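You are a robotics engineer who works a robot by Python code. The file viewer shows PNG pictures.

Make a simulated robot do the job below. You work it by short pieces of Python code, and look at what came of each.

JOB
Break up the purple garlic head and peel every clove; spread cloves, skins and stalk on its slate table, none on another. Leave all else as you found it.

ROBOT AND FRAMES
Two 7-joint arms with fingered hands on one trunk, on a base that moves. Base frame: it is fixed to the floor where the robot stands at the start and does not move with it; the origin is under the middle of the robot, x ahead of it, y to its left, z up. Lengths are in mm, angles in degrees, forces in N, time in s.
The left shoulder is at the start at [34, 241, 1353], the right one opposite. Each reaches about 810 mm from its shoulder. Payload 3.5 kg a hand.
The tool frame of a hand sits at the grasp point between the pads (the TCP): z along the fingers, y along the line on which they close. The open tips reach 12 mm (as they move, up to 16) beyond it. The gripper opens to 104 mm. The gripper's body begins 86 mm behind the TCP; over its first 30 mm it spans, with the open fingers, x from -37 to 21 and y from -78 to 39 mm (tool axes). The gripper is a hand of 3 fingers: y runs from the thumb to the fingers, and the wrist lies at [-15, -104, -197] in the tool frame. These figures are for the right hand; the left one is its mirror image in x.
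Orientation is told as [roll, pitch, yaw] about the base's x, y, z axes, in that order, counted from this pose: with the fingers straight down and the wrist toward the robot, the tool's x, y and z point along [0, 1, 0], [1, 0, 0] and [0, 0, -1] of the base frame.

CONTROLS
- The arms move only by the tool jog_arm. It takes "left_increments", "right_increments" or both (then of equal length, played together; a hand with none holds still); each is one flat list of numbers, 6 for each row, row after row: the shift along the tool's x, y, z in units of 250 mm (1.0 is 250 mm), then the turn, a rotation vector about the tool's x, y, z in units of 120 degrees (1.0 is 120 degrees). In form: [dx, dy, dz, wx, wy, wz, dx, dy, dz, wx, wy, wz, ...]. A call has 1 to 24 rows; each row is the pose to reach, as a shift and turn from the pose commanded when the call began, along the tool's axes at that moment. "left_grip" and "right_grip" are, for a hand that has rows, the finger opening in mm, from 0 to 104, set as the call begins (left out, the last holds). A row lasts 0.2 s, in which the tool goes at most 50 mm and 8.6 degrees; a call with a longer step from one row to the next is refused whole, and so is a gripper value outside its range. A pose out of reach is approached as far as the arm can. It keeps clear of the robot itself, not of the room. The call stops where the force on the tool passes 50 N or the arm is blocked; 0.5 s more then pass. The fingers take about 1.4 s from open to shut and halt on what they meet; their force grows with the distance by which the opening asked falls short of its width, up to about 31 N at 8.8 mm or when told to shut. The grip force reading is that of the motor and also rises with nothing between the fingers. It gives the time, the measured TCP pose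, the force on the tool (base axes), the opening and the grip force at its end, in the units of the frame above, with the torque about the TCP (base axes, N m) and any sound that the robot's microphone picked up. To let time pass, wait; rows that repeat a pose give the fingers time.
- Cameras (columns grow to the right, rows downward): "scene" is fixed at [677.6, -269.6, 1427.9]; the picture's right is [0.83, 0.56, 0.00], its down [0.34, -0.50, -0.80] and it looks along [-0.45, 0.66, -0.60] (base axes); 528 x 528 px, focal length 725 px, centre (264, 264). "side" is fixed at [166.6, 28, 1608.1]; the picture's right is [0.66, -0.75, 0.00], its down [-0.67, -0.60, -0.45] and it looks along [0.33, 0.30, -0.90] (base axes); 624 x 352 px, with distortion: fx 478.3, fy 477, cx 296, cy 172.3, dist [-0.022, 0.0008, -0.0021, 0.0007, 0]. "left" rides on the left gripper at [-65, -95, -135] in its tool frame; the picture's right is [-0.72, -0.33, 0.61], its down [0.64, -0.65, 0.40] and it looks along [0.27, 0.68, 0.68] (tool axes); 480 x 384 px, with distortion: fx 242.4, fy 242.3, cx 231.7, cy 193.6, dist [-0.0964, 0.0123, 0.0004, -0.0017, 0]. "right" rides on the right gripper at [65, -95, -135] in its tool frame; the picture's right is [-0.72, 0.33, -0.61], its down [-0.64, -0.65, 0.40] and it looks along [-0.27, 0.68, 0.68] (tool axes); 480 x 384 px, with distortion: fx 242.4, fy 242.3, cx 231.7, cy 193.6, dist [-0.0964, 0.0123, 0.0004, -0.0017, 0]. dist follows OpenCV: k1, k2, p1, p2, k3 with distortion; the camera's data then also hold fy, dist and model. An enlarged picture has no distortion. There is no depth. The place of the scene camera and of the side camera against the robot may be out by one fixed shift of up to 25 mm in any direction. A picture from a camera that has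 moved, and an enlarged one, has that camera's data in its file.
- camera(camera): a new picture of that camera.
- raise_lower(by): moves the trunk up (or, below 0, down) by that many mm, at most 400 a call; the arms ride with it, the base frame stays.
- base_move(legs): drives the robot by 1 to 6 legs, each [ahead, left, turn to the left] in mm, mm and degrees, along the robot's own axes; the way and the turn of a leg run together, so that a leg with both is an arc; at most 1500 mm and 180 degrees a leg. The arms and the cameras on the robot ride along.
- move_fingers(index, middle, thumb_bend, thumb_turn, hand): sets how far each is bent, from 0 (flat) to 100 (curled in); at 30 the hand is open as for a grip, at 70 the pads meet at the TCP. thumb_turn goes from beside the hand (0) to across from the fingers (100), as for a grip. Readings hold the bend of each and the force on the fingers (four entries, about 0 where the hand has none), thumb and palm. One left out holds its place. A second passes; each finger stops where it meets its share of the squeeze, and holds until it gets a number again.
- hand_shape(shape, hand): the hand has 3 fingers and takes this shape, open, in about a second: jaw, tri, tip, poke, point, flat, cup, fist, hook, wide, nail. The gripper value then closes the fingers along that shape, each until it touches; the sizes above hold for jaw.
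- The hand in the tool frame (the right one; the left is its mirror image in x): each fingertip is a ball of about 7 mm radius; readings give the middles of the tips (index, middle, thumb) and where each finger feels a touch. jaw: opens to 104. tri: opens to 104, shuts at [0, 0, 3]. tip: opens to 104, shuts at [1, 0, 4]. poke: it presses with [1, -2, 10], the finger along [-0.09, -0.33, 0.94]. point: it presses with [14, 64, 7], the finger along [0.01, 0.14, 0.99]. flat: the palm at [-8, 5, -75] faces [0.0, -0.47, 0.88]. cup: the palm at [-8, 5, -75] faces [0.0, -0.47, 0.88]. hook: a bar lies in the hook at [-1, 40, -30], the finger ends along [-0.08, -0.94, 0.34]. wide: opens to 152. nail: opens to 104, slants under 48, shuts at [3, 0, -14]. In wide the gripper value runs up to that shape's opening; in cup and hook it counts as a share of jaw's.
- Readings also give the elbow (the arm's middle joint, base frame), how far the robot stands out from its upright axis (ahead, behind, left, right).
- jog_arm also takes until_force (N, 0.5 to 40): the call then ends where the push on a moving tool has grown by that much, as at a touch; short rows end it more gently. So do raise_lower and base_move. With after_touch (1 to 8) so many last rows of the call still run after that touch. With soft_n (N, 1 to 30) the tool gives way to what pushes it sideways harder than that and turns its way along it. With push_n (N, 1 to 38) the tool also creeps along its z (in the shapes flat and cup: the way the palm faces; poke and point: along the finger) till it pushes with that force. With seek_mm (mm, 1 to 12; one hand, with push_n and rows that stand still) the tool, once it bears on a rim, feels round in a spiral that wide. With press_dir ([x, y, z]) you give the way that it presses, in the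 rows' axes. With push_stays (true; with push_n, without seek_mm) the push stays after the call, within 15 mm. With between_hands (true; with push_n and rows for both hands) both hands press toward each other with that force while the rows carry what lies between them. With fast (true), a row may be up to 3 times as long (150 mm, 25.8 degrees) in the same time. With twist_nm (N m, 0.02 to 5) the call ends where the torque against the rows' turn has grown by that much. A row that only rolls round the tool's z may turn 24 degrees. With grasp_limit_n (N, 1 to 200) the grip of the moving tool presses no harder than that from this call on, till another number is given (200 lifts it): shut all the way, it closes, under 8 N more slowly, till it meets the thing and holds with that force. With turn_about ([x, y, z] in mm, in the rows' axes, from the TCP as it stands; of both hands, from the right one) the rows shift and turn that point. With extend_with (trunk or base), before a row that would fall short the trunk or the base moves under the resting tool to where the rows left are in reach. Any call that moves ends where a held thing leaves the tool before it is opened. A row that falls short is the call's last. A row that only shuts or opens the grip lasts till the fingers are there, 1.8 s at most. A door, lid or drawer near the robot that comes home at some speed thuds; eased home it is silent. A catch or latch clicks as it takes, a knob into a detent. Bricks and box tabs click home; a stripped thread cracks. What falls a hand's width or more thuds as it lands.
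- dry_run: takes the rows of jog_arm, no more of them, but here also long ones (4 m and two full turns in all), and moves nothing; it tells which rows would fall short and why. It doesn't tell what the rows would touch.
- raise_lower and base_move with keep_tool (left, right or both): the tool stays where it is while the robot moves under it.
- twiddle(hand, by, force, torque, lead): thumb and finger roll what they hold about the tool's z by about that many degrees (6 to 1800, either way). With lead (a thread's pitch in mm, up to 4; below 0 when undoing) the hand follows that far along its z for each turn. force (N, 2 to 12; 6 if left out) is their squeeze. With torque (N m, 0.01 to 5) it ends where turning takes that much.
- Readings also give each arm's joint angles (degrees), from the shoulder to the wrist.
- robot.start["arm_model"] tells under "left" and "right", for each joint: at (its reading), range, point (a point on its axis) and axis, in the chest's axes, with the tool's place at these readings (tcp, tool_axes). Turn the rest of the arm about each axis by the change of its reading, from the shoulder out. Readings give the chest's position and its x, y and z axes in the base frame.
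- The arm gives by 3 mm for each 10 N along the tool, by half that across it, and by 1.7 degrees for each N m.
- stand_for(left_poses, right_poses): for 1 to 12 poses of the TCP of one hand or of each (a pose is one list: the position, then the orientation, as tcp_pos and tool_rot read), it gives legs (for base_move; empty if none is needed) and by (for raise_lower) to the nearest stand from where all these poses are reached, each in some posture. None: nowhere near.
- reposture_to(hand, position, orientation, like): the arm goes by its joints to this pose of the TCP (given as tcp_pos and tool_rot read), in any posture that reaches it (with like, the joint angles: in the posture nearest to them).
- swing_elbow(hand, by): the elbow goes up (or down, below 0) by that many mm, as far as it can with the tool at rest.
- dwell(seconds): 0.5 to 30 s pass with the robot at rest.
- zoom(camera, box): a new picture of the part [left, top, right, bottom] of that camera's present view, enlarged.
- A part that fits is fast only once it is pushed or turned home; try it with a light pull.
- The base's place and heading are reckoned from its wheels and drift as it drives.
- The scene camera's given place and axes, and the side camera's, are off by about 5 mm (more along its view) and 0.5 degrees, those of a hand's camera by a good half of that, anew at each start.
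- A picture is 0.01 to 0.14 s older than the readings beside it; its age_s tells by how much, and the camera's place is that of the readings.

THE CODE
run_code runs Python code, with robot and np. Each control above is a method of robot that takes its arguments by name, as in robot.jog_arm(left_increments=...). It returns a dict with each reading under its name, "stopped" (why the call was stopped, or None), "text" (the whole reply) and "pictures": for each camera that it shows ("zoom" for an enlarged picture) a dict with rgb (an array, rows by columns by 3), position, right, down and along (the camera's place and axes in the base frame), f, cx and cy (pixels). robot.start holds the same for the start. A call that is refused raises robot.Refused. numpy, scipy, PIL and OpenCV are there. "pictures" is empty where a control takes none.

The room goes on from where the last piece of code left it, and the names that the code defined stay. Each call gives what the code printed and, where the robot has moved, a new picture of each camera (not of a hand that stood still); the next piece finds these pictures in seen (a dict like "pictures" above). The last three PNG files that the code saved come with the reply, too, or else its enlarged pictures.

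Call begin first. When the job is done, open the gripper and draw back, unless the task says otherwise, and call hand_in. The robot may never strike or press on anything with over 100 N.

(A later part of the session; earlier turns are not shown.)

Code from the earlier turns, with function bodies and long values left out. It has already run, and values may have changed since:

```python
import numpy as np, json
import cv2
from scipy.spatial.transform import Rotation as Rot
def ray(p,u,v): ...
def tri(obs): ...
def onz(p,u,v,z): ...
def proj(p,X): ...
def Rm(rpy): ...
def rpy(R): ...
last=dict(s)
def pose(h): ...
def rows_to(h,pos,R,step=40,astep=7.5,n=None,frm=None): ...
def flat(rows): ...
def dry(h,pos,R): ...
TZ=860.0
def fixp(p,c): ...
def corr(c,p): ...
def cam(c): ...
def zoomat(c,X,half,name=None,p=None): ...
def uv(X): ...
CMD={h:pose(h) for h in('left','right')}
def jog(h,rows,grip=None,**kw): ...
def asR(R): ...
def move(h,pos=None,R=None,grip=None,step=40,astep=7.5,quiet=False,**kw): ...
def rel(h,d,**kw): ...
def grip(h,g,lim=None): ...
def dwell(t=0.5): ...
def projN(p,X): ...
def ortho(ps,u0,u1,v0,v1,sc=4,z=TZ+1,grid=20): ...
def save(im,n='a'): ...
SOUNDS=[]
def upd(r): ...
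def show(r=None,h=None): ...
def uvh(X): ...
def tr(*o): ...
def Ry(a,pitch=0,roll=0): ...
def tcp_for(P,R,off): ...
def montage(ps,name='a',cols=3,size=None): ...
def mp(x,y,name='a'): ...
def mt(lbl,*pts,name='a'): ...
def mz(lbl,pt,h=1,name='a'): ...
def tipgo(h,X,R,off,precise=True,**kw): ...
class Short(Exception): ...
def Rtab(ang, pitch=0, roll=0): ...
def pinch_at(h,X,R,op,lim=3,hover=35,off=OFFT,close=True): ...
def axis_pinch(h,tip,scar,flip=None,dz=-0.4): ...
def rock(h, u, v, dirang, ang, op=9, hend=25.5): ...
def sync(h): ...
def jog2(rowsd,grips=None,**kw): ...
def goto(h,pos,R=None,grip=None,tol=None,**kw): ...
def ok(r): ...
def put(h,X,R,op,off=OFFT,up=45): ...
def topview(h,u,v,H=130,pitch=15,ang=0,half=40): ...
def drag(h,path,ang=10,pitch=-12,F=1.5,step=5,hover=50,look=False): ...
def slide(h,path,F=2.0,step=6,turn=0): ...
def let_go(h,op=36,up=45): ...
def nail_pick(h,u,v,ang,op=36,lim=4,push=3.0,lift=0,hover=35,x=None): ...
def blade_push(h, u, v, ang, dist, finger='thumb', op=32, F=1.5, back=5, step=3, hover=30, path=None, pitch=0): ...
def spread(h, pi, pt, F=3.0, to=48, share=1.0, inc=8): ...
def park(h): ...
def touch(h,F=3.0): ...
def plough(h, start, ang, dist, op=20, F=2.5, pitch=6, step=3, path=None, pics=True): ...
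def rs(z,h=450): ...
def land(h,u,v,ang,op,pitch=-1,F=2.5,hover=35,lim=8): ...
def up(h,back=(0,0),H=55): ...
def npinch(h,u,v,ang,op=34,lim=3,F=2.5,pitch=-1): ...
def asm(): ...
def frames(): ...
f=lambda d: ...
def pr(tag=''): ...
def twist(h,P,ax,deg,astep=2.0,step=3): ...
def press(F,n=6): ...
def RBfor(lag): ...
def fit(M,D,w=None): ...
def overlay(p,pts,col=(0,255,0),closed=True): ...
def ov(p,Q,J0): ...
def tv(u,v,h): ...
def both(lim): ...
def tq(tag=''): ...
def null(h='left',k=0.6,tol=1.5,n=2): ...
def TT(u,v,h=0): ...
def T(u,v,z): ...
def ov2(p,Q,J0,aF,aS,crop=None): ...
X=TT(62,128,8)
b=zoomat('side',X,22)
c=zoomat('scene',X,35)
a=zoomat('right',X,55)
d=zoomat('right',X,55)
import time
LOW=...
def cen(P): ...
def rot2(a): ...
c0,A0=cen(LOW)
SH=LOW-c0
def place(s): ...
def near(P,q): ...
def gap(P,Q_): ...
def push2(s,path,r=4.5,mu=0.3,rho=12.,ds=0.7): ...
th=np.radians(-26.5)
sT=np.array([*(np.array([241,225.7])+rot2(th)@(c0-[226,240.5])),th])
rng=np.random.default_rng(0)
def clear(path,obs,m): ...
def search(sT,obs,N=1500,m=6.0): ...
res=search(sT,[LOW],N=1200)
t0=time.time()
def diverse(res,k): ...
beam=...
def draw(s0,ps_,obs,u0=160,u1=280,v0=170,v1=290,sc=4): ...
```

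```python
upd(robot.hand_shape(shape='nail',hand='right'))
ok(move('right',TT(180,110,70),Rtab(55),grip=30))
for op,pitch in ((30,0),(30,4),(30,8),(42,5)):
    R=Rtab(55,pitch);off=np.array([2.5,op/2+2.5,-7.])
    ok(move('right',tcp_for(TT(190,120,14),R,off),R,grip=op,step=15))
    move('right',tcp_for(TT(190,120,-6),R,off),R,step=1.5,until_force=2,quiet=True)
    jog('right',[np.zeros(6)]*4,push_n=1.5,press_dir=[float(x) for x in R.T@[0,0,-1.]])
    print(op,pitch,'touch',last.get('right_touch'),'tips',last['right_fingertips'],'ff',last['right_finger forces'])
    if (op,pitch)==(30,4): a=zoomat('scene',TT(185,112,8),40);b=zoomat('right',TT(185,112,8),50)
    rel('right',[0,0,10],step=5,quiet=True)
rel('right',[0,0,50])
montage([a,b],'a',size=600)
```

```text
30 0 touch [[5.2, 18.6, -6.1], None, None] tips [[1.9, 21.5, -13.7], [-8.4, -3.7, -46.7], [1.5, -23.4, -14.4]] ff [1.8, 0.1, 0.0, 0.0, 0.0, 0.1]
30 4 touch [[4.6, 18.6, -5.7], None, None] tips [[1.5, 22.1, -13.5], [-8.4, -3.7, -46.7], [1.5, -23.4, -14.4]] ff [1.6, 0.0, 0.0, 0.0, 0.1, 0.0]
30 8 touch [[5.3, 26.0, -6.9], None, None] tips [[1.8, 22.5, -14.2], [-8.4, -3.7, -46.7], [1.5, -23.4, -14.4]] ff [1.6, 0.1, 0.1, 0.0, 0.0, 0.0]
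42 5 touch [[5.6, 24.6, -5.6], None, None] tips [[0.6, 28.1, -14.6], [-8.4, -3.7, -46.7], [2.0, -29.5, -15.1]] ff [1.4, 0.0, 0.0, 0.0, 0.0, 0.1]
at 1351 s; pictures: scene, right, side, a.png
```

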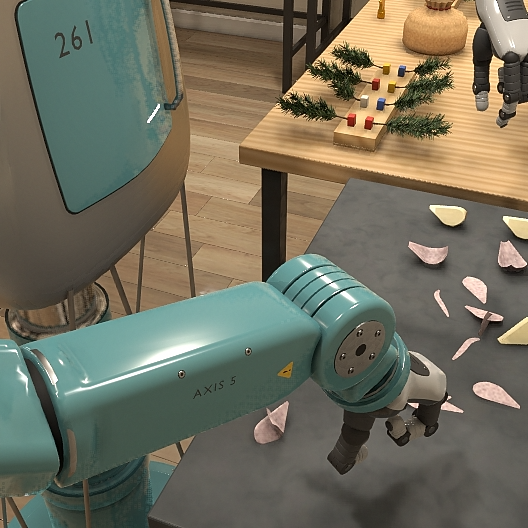

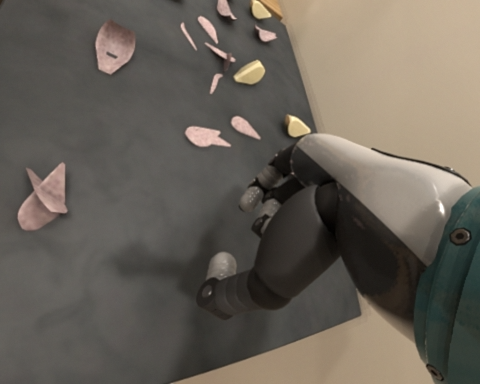

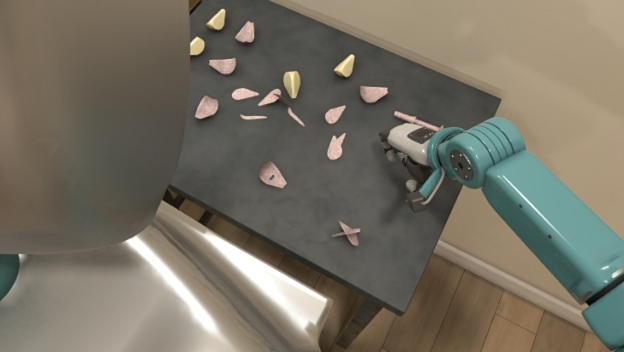

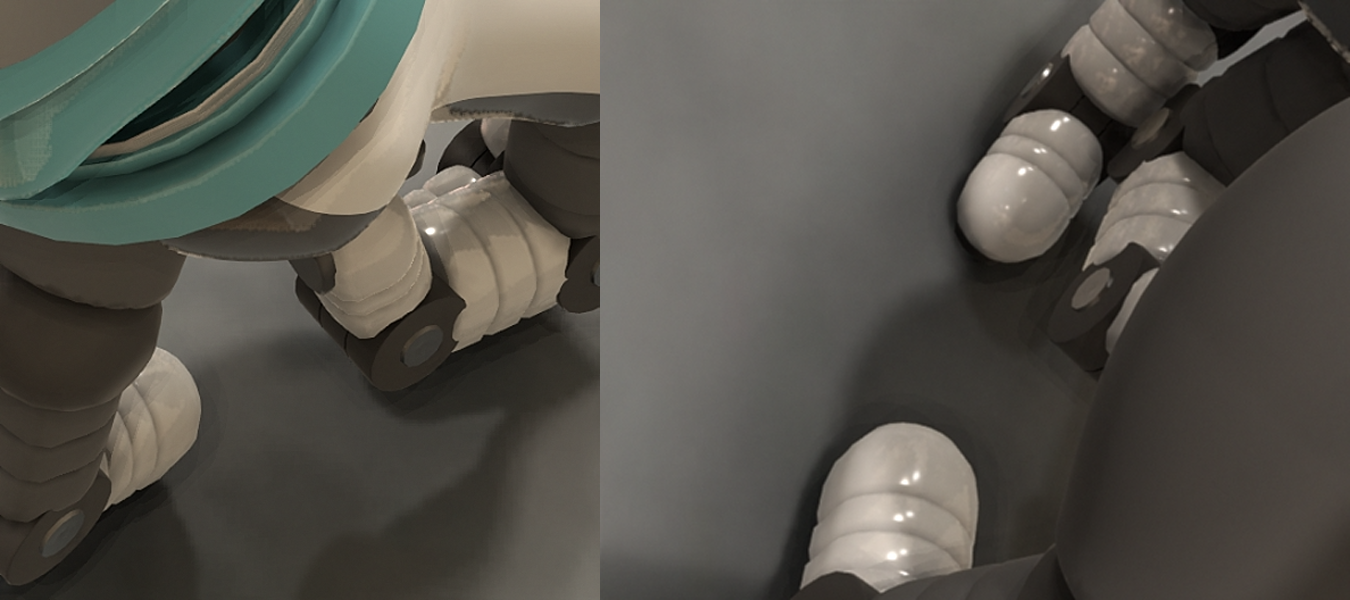

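```python
NOP=42;NP=3.0
def noff(h): return np.array([1.8 if h=='right' else -1.8,NOP/2+3.5,-5.8])
def nland(h,u,v,pushang,F=1.5):
    R=Rtab((pushang+360)%360-180,NP);off=noff(h);cur=CMD[h][0];P_=tcp_for(TT(u,v,45),R,off)
    ok(move(h,[P_[0],P_[1],max(P_[2],min(cur[2],TZ+80))],R,grip=NOP,grasp_limit_n=8))
    for hh in (28,15,6): ok(move(h,tcp_for(TT(u,v,hh),R,off),R,step=20))
    move(h,tcp_for(TT(u,v,-6),R,off),R,step=1.2,until_force=2,quiet=True)
    jog(h,[np.zeros(6)]*3,push_n=F,press_dir=[float(x) for x in R.T@[0,0,-1.]])
    NS_[h]=(u,v,pushang);print('nail at',uvh(pose(h)[0]+R@off).round(1),last.get(h+'_touch'),last[h+'_finger forces'])
NS_={}
def nsweep(h,pts,F=1.5,step=2.5):
    off=noff(h);u0,v0,a0=NS_[h];R0=Rtab((a0+360)%360-180,NP);p0=tcp_for(TT(u0,v0,0),R0,off);rows=[];prev=np.array(NS_[h],float)
    for q in pts:
        q=np.array(q,float);n=int(np.ceil(max(np.linalg.norm((q-prev)[:2])/step,abs(q[2]-prev[2])/4)))
        for i in range(1,n+1):
            w=prev+(q-prev)*i/n;R=Rtab((w[2]+360)%360-180,NP);p=tcp_for(TT(w[0],w[1],0),R,off)
            rows.append(np.r_[R0.T@(p-p0)/250,Rot.from_matrix(R0.T@R).as_rotvec(degrees=True)/120])
        prev=q
    assert len(rows)<=24,len(rows)
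    r=jog(h,rows,push_n=F,press_dir=[float(x) for x in R0.T@[0,0,-1.]]);NS_[h]=tuple(prev)
    p,R=pose(h);print('nail at',uvh(p+R@off).round(1),last.get(h+'_touch'),last[h+'_finger forces'],r['stopped'])
def nup(h):
    a0=np.radians(NS_[h][2]);up(h,(-3*np.cos(a0),-3*np.sin(a0)))
nland('right',233.8,232.6,245)
a=zoomat('right',TT(215,222),60)
nsweep('right',[(226,221.5,240)])
b=zoomat('right',TT(212,218),60)
montage([a,b,ortho(a,170,260,180,270,sc=7,grid=10),ortho(b,170,260,180,270,sc=7,grid=10)],'a',cols=2,size=600)
```

```text
nail at [234.3 232.7  -0.6] [[4.8, 25.0, -6.2], None, None] [1.1, 0.0, 0.0, 0.0, 0.0, 0.1]
nail at [228.  220.7  -0.8] [[4.8, 25.0, -6.2], None, None] [0.3, 0.0, 0.1, 0.1, 0.1, 0.0] None
at 1359 s; pictures: scene, right, side, a.png
```

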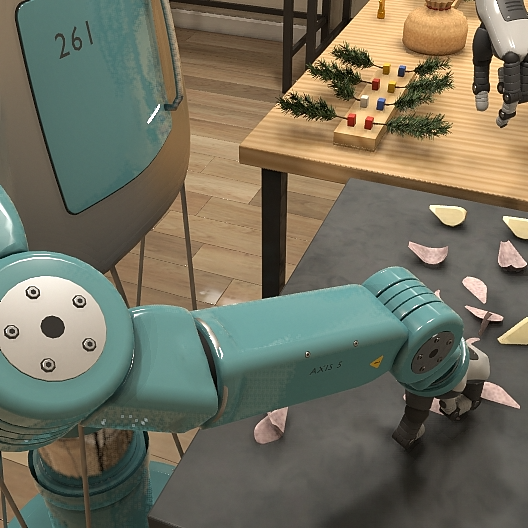

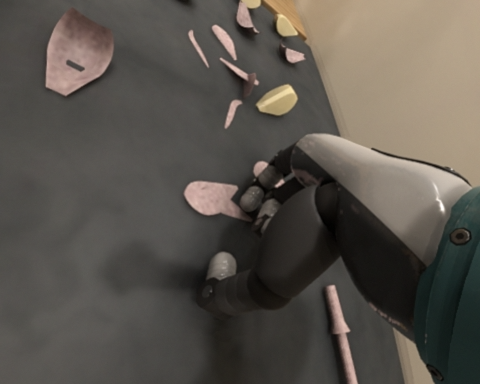

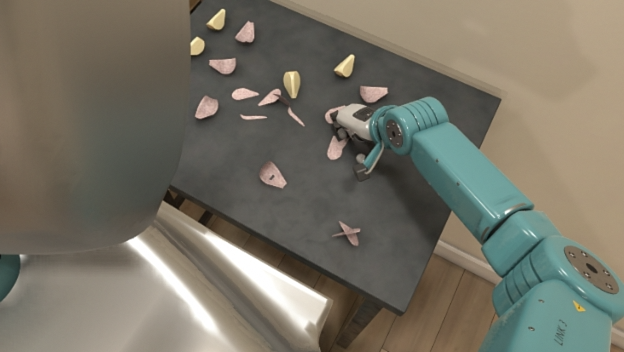

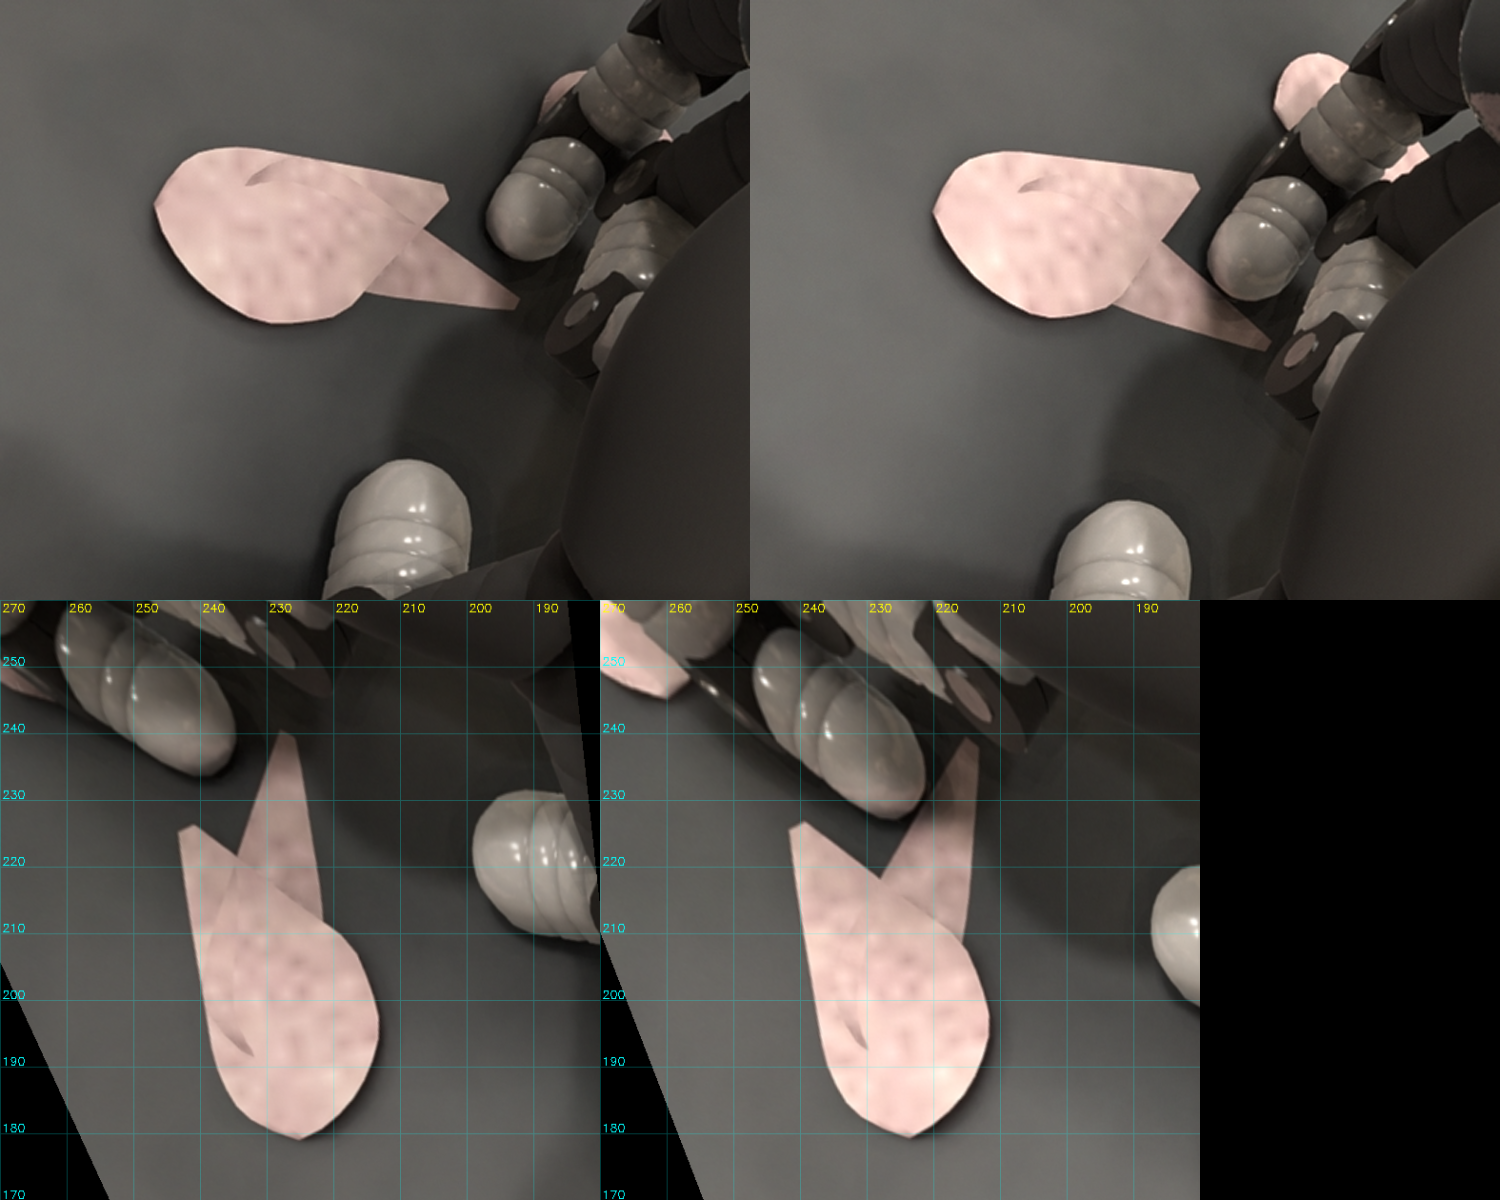

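```python
nsweep('right',[(216.5,215,228),(209,209,212)])
a=zoomat('right',TT(205,212),60)
nsweep('right',[(199,206,197)])
b=zoomat('right',TT(198,210),60)
montage([a,b,ortho(a,160,250,170,260,sc=7,grid=10),ortho(b,160,250,170,260,sc=7,grid=10)],'a',cols=2,size=600)
```

```text
nail at [209.6 207.6   0.3] [[5.2, 24.5, -6.0], None, None] [0.7, 0.0, 0.0, 0.0, 0.0, 0.0] None
nail at [200.2 203.6   0.1] [[5.2, 24.5, -6.0], None, None] [0.3, 0.1, 0.0, 0.1, 0.0, 0.0] None
at 1363 s; pictures: scene, right, side, a.png
```

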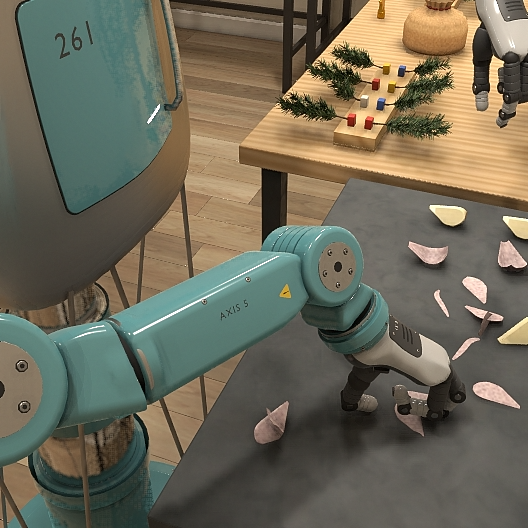

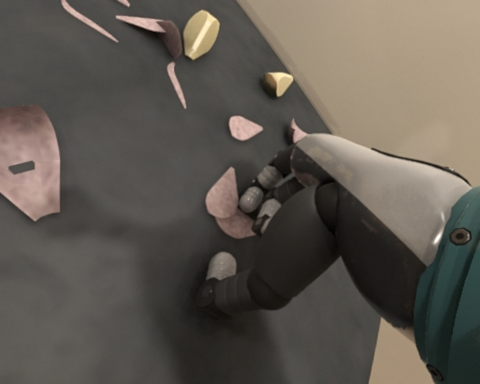

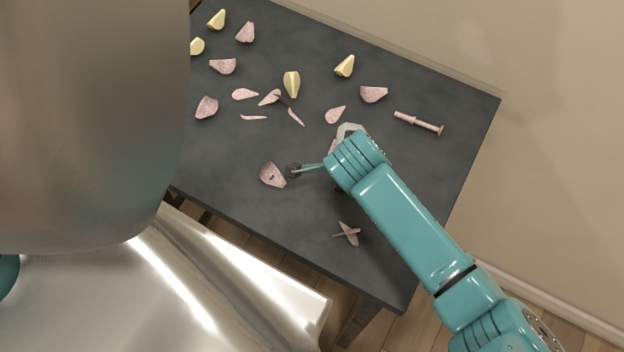

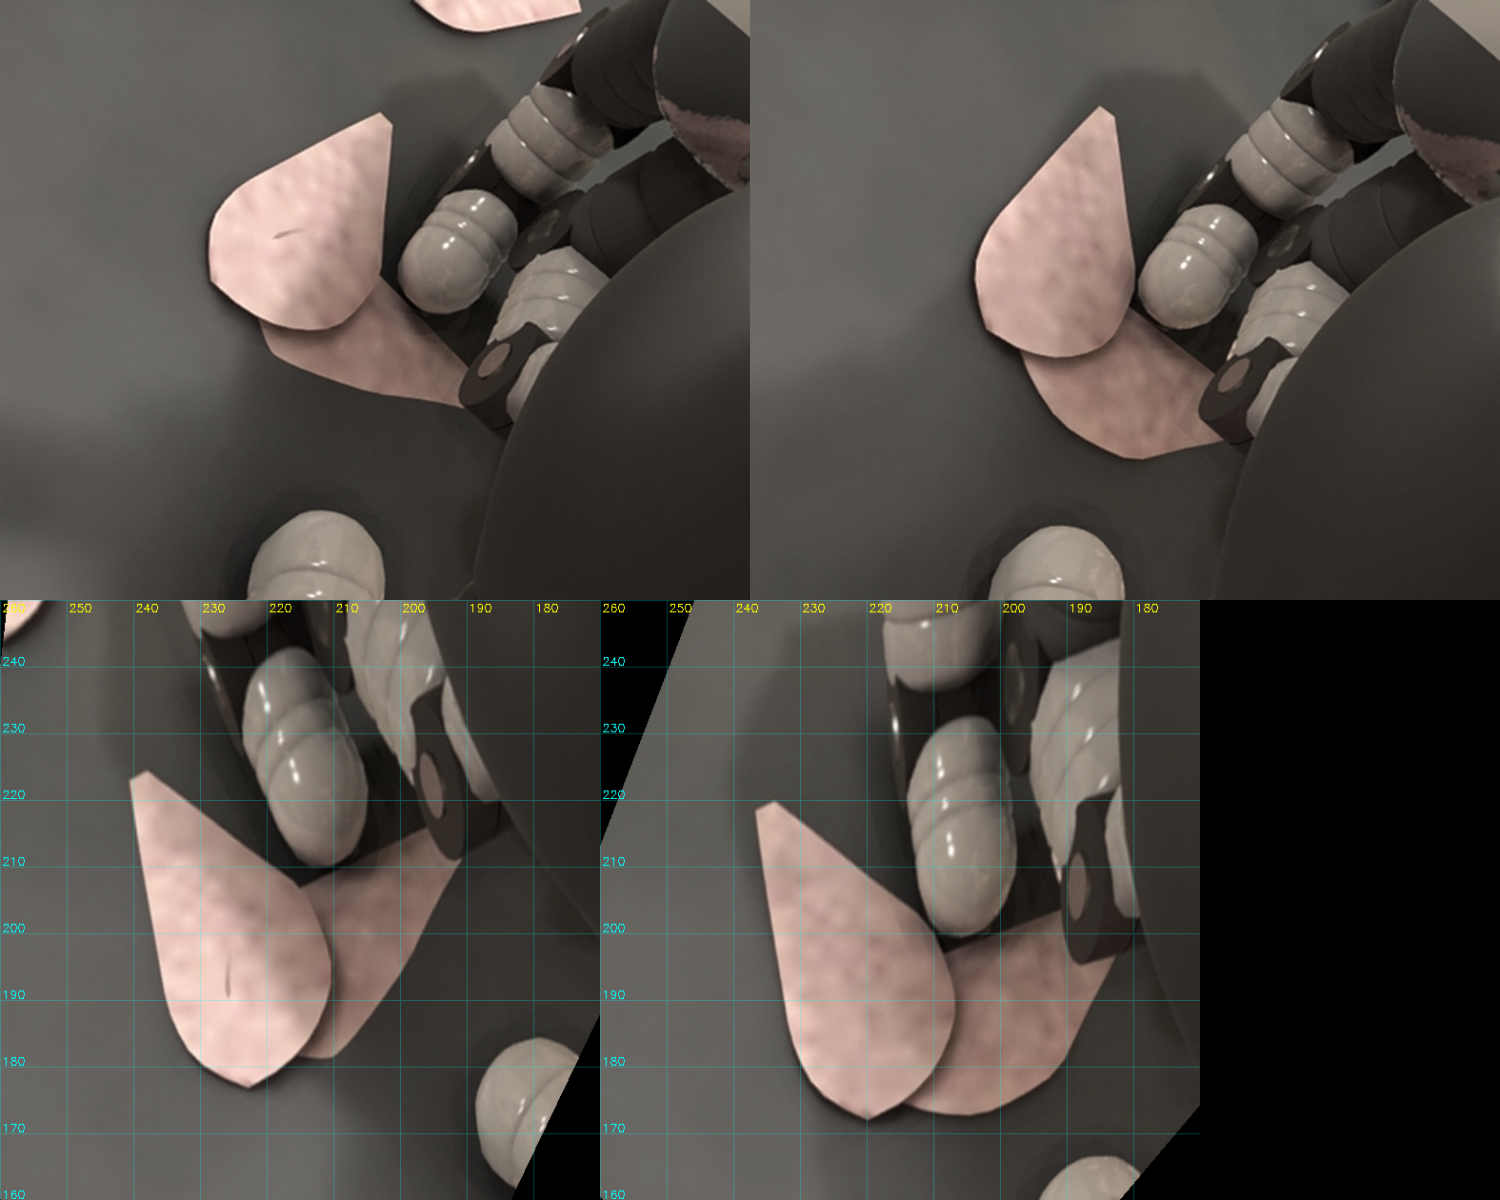

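```python
import inspect, time
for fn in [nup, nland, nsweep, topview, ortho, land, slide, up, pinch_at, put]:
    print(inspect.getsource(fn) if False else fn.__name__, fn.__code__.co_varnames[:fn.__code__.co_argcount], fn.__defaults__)
nup('right')
show(h='right')
```

```text
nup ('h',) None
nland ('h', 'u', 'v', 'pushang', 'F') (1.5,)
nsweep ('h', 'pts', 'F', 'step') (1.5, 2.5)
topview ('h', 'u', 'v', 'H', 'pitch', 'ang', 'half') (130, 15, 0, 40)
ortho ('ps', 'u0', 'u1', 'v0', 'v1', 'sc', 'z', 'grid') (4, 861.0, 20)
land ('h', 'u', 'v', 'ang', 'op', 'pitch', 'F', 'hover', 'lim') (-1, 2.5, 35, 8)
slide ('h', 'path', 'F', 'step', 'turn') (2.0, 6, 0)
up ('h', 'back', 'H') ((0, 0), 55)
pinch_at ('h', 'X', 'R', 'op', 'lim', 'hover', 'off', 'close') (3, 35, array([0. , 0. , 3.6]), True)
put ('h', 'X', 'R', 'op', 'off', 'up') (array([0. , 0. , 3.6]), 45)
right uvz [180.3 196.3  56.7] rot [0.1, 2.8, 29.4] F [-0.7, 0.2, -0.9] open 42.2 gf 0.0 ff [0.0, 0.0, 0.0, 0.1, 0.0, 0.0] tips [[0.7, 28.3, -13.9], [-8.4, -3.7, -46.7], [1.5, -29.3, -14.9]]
at 1366 s; pictures: scene, right, side
```

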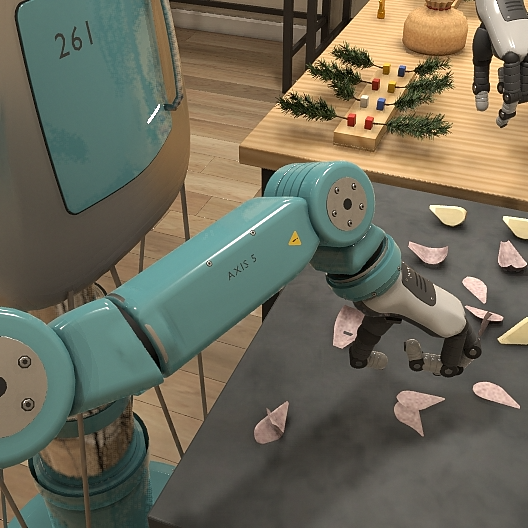

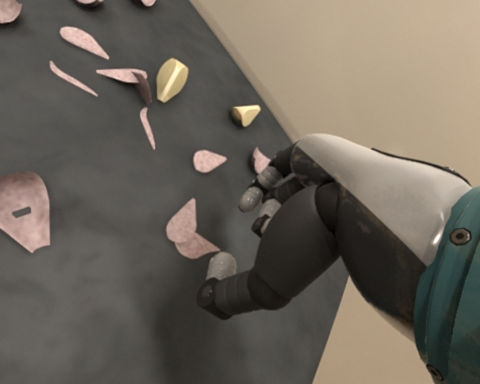

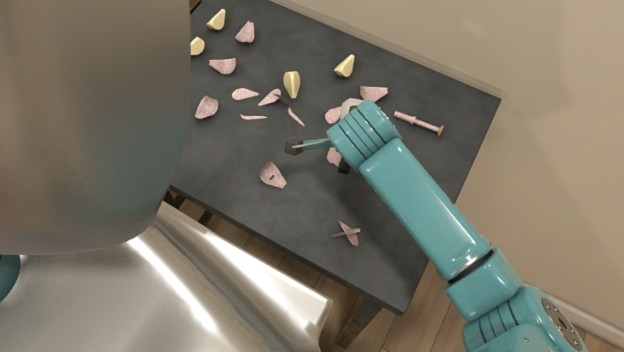

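```python
p1=zoomat('right',TT(190,205,0),45)
p2=zoomat('scene',TT(190,205,0),45)
print(type(p1))
o=ortho([p1,p2],140,250,150,260,sc=7,grid=10)
print(type(o))
```

```text
<class 'dict'>
<class 'numpy.ndarray'>
at 1366 s; pictures: 2274_zoom.png, 2276_zoom.png
```

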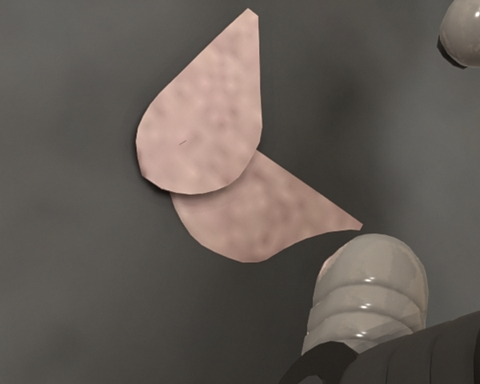

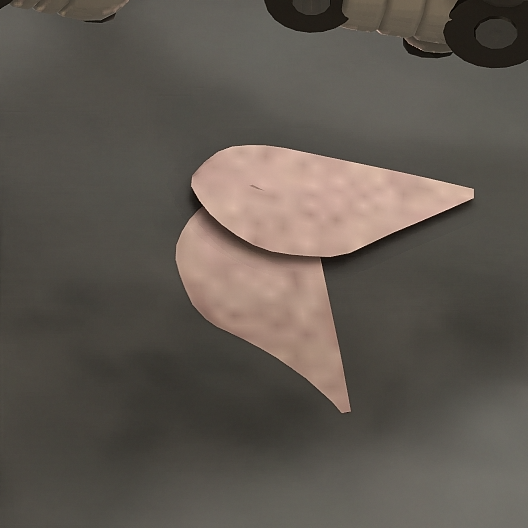

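```python
from PIL import Image
Image.fromarray(o).save('a.png'); print(o.shape)
print(LOW)
```

```text
(770, 770, 3)
[[225.8 241.8]
 [194.  236.3]
 [189.5 235. ]
 [185.5 233. ]
 [182.  229.5]
 [180.7 225. ]
 [180.7 221. ]
 [182.  218. ]
 [185.5 214.5]
 [190.  212.1]
 [194.  211.1]
 [197.5 211.1]
 [202.  212.3]
 [207.  214.5]
 [210.  217.1]
 [226.4 239. ]]
at 1366 s; pictures: a.png
```

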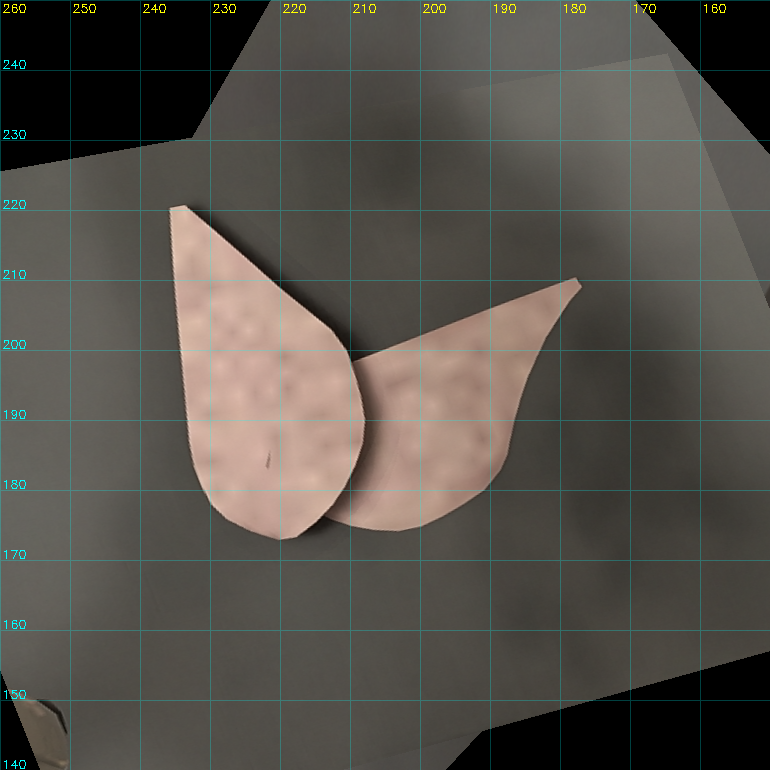

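```python
import cv2
UP2=np.array([[220.5,235.6],[203,234.4],[186,233],[182,232],[178,230],[175,226],[173,220],[173.5,217.5],[176.5,213.5],[180,211],[185,208.7],[190,208],[195,208.8],[200,210.5],[203,213],[220.7,233.5]])
LO2=np.array([[210.4,177.8],[198.2,210],[196,215],[193,219],[188,222],[183,221.7],[179,218],[176.3,213.5],[174.3,206],[175,199],[179,191],[185,185.5],[192,182.5],[209,177]])
def cen(P):
    m=cv2.moments(P.astype(np.float32)); return np.array([m['m10']/m['m00'],m['m01']/m['m00']])
def nearest(P,q):
    best=None
    for i in range(len(P)):
        a,b=P[i],P[(i+1)%len(P)]; t_=np.clip((q-a)@(b-a)/((b-a)@(b-a)),0,1); c=a+t_*(b-a); d=np.linalg.norm(q-c)
        if best is None or d<best[0]: best=(d,c)
    return best
def qs(P,path,r=4.5,mu=0.6,c=15,cof=None,ds=0.25):
    P=P.copy(); C=cen(P) if cof is None else np.array(cof,float)
    pts=[]
    for a,b in zip(path[:-1],path[1:]):
        a=np.array(a,float);b=np.array(b,float);n=int(np.ceil(np.linalg.norm(b-a)/ds))
        pts+= [a+(b-a)*(i+1)/n for i in range(n)]
    prev=np.array(path[0],float)
    for q in pts:
        vp=q-prev; prev=q
        d,cp=nearest(P,q)
        if d>=r: continue
        n=(cp-q)/max(d,1e-6); t_=np.array([-n[1],n[0]]); rr=cp-C; rp=np.array([-rr[1],rr[0]])
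        M=np.eye(2)+np.outer(rp,rp)/c**2
        vd=n*(r-d)+t_*(vp@t_)
        F=np.linalg.solve(M,vd)
        if F@n<=0 or abs(F@t_)>mu*(F@n):
            sg=np.sign(F@t_); F=n+sg*mu*t_; F=F*(r-d)/max((M@F)@n,1e-3)
        w=(rp@F)/c**2; Rm=np.array([[np.cos(w),-np.sin(w)],[np.sin(w),np.cos(w)]])
        P=(P-C)@Rm.T+C+F; C=C+F
    return P
def pgap(A,B):
    g=1e9
    for X,Y in ((A,B),(B,A)):
        for q in X:
            g=min(g,-cv2.pointPolygonTest(Y.astype(np.float32),(float(q[0]),float(q[1])),True))
    return g
paths={'V1':[(208,200),(204,211),(199,221),(188,231),(175,240)],
'V2':[(208,200),(203.5,211),(198,220),(185,228),(165,235)],
'V3':[(208,200),(203.5,211),(197,221),(185,235),(175,250)],
'V4':[(208,200),(203,211),(196,221),(180,230),(165,245)],
'B1':[(166,208),(172,218),(181,227),(200,240)],
'B2':[(166,208),(172,218),(180,228),(192,248)],
'B3':[(166,208),(171,217),(180,226),(205,235)]}
for k,p in paths.items():
    out=[]
    for mu in (0.3,0.8):
        for cof in (None,(190,221),(197,225)):
            for c in (12,17):
                out.append(round(pgap(qs(UP2,p,mu=mu,c=c,cof=cof),LO2)))
    print(k,out,'clear of lower',round(min(nearest(LO2,np.array(a)+(np.array(b)-np.array(a))*t_)[0] for a,b in zip(p[:-1],p[1:]) for t_ in np.linspace(0,1,10)),1))
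print(cen(UP2))
```

```text
V1 [24, 24, 19, 23, 22, 24, 24, 24, 19, 23, 21, 24] clear of lower 5.4
V2 [18, 21, 26, 26, 14, 16, 16, 22, 26, 26, 14, 17] clear of lower 3.5
V3 [33, 33, 21, 27, 28, 34, 33, 33, 21, 28, 27, 34] clear of lower 4.1
V4 [26, 31, 33, 34, 17, 24, 22, 32, 33, 34, 12, 22] clear of lower 3.1
B1 [13, 17, 10, 16, 16, 18, 13, 17, 10, 16, 16, 18] clear of lower 5.0
B2 [5, 8, 1, 5, 9, 12, 6, 12, 2, 10, 10, 14] clear of lower 5.5
B3 [17, 20, 15, 19, 19, 21, 17, 20, 15, 19, 19, 21] clear of lower 5.0
[194.39 222.83]
at 1366 s; pictures: none, as the robot has not moved
```

```python
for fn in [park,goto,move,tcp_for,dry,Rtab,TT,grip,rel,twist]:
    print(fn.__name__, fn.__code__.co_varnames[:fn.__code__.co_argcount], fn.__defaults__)
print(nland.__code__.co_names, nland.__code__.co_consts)
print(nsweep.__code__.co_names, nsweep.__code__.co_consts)
park('right')
show(h='right')
upd(robot.hand_shape(shape='nail',hand='left'))
grip('left',42)
show(h='left')
```

```text
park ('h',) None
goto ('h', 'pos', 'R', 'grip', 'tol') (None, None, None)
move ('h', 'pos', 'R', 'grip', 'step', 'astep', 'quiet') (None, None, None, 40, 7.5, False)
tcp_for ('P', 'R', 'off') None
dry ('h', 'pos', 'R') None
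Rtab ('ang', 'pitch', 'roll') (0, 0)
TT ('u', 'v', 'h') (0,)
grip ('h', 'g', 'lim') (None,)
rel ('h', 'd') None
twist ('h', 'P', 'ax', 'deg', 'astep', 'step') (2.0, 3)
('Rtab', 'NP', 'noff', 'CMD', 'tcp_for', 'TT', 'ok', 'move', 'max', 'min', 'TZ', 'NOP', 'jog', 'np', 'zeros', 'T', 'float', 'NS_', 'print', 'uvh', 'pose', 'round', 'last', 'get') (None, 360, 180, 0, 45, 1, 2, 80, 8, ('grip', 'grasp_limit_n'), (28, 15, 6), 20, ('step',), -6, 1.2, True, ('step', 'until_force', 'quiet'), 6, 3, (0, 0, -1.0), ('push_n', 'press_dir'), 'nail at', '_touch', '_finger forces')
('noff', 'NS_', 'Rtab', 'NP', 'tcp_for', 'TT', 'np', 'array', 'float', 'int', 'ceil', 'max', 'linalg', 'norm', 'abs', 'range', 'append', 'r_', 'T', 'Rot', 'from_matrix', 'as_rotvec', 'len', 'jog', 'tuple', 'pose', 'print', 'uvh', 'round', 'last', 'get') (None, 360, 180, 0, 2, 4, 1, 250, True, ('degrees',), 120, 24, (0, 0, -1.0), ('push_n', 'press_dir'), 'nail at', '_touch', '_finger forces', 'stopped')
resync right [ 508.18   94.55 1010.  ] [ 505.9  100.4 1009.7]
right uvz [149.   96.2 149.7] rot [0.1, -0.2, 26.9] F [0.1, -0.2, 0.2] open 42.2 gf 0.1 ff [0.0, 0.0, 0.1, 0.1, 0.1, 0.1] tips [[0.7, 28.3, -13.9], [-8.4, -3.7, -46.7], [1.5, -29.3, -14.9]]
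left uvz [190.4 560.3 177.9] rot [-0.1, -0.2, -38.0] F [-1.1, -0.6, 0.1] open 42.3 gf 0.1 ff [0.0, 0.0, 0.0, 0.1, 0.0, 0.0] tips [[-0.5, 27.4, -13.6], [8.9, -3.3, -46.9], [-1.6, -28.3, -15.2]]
at 1370 s; pictures: scene, right, left, side
```

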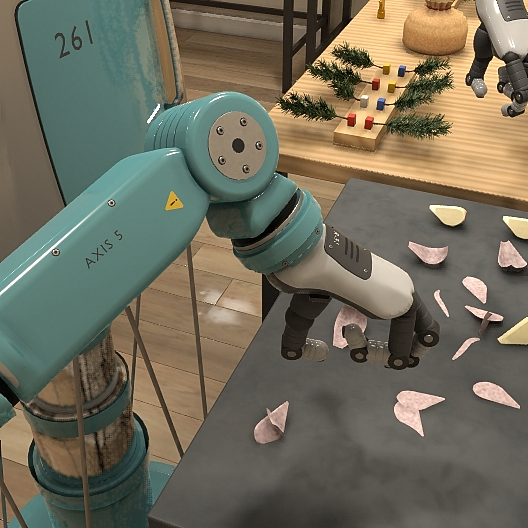

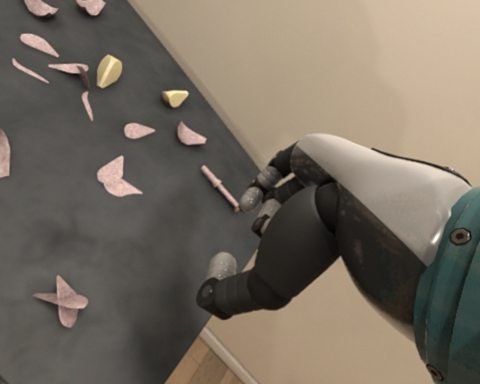

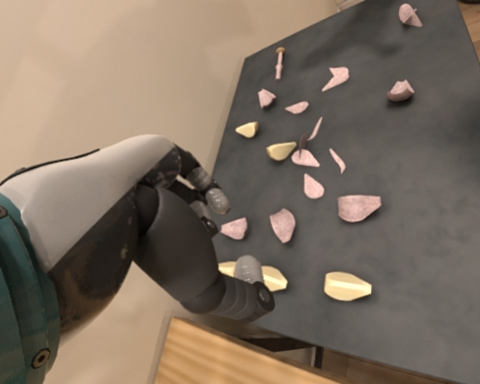

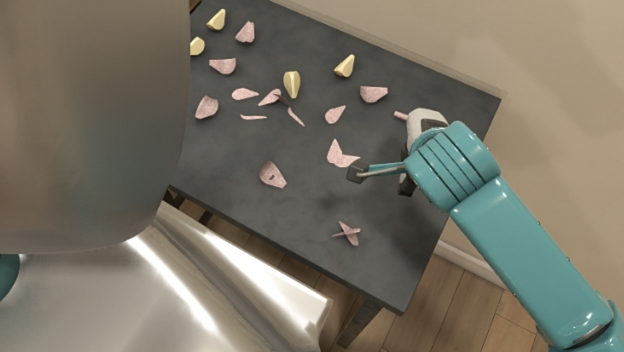

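```python
goto('right',TT(100,-50,190),Rtab(15))
show(h='right')
print(noff, NP, NOP)
Rl=Rtab(-70,3)
print(dry('left',TT(200,225,100),Rl))
print(dry('left',TT(200,225,20),Rl))
```

```text
right uvz [101.6 -53.3 189.2] rot [-0.2, 0.2, 27.3] F [0.0, 0.4, 0.5] open 42.2 gf 0.1 ff [0.0, 0.0, 0.0, 0.0, 0.0, 0.1] tips [[0.7, 28.3, -13.9], [-8.4, -3.7, -46.7], [1.5, -29.3, -14.9]]
<function noff at 0x7f0891c832e0> 3.0 42
every row is in reach
left fingertips at the last pose, as now bent (base frame): [[543.0, 211.0, 972.0], [536.0, 241.0, 1007.0], [513.0, 259.0, 976.0]]
every row is in reach
left fingertips at the last pose, as now bent (base frame): [[543.0, 211.0, 892.0], [536.0, 241.0, 927.0], [513.0, 260.0, 896.0]]
at 1372 s; pictures: scene, right, side
```

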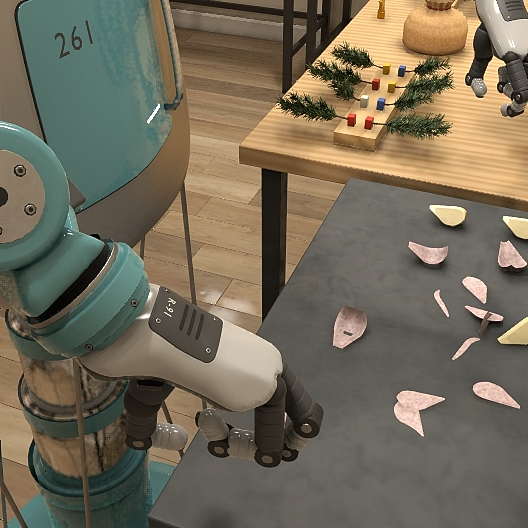

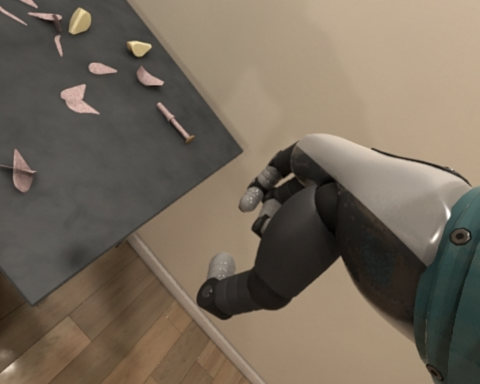

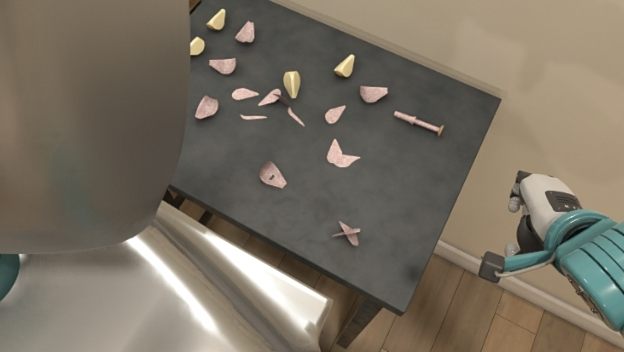

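```python
print(noff('left'), noff('right'))
Rl=Rtab(-65,3)
goto('left',tcp_for(TT(209,198,130),Rl,noff('left')),Rl)
goto('left',tcp_for(TT(209,198,40),Rl,noff('left')),Rl)
show(h='left')
p1=zoomat('left',TT(195,208,0),45)
o=ortho([p1],140,250,150,260,sc=7,grid=10)
Image.fromarray(o).save('a.png')
```

```text
[-1.8 24.5 -5.8] [ 1.8 24.5 -5.8]
left uvz [200.  222.   34.7] rot [-0.2, 3.1, -52.8] F [0.3, -0.3, 0.6] open 41.7 gf 0.0 ff [0.0, 0.1, 0.0, 0.0, 0.0, 0.1] tips [[-0.5, 27.4, -13.6], [8.9, -3.3, -46.9], [-1.2, -28.7, -15.8]]
at 1378 s; pictures: scene, left, side, a.png
```

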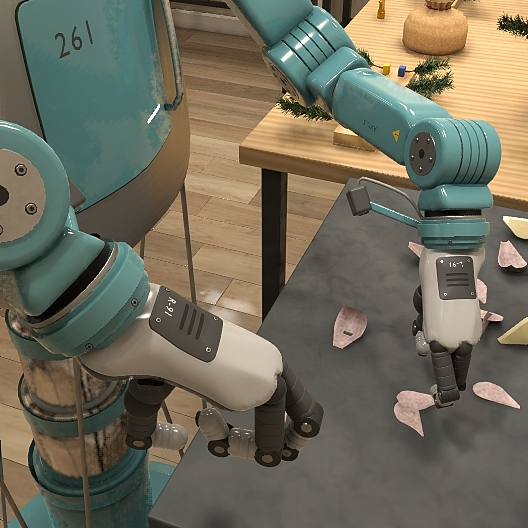

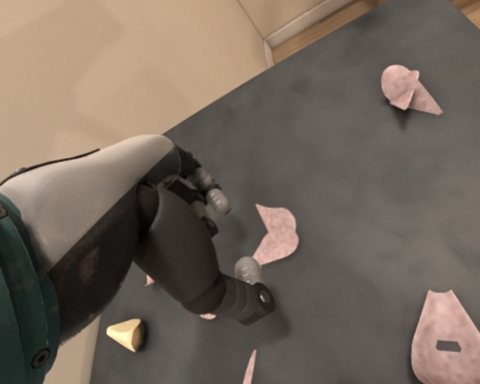

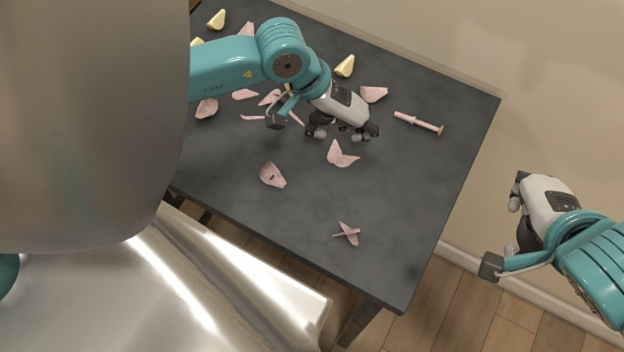

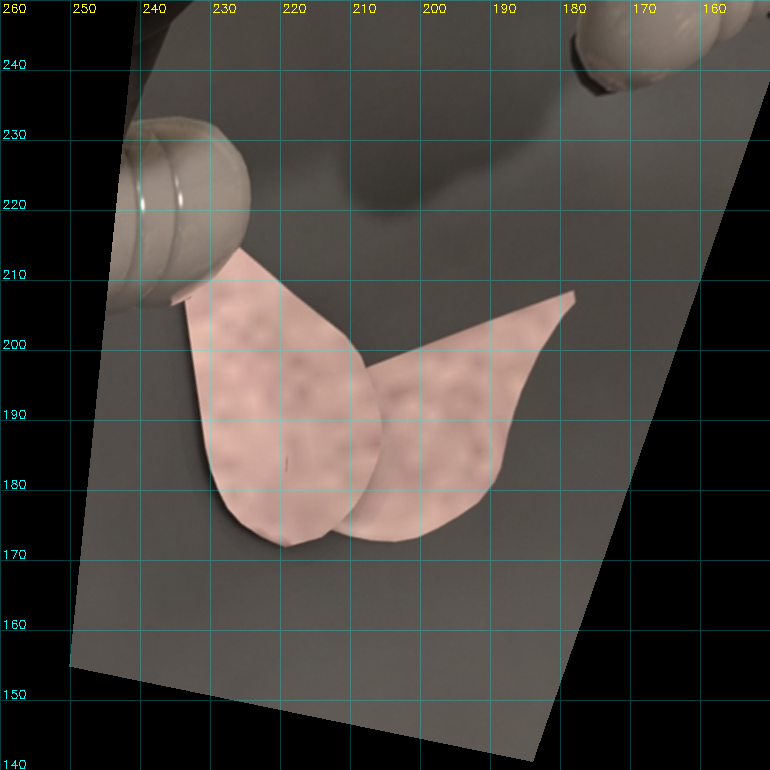

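```python
nland('left',208.5,197.5,112)
p1=zoomat('left',TT(195,208,0),45)
p2=zoomat('scene',TT(195,208,0),45)
montage([p1['rgb'],p2['rgb']],'a',cols=2,size=600)
```

```text
nail at [208.1 196.2  -1.4] [[-4.2, 24.7, -6.1], None, None] [1.9, 0.1, 0.1, 0.0, 0.1, 0.1]
at 1384 s; pictures: scene, left, side, a.png
```

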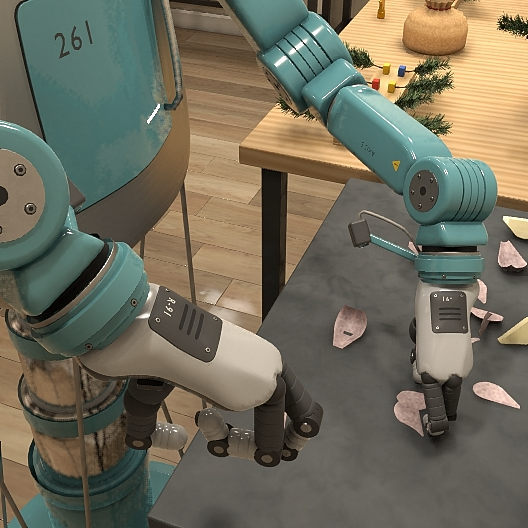

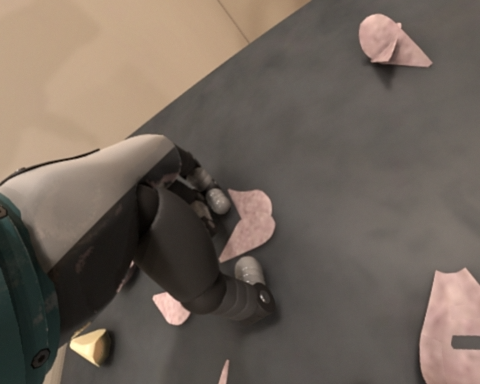

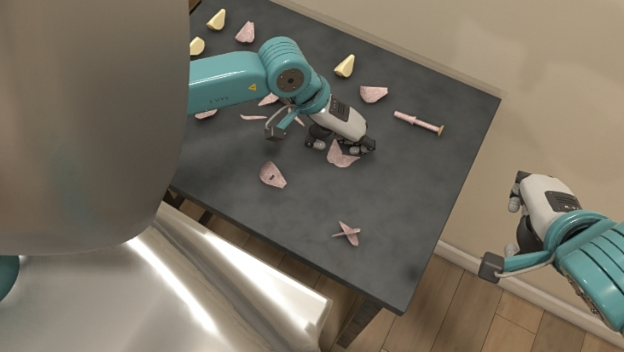

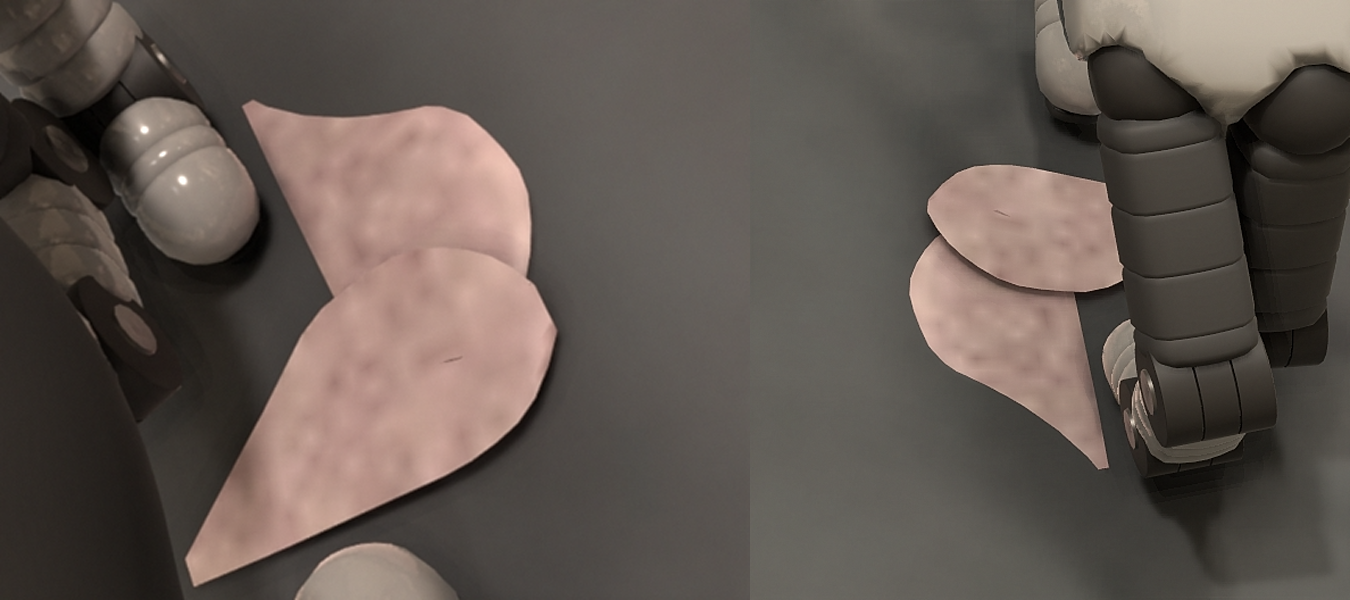

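```python
def look2(X,half=45,c='left'):
    a=zoomat(c,X,half); b=zoomat('scene',X,half); return [a['rgb'],b['rgb']]
ims=[]
nsweep('left',[(202.5,210,114)])
ims+=look2(TT(193,212,0))
nsweep('left',[(198.5,218,118)])
ims+=look2(TT(193,215,0))
montage(ims,'a',cols=2,size=560)
```

```text
nail at [201.8 210.6  -1.3] [[-4.8, 24.5, -6.9], None, None] [1.7, 0.0, 0.0, 0.0, 0.1, 0.0] None
nail at [197.9 217.7  -0.8] [[-4.8, 24.8, -6.3], None, None] [2.0, 0.1, 0.1, 0.0, 0.0, 0.1] None
at 1387 s; pictures: scene, left, side, a.png
```

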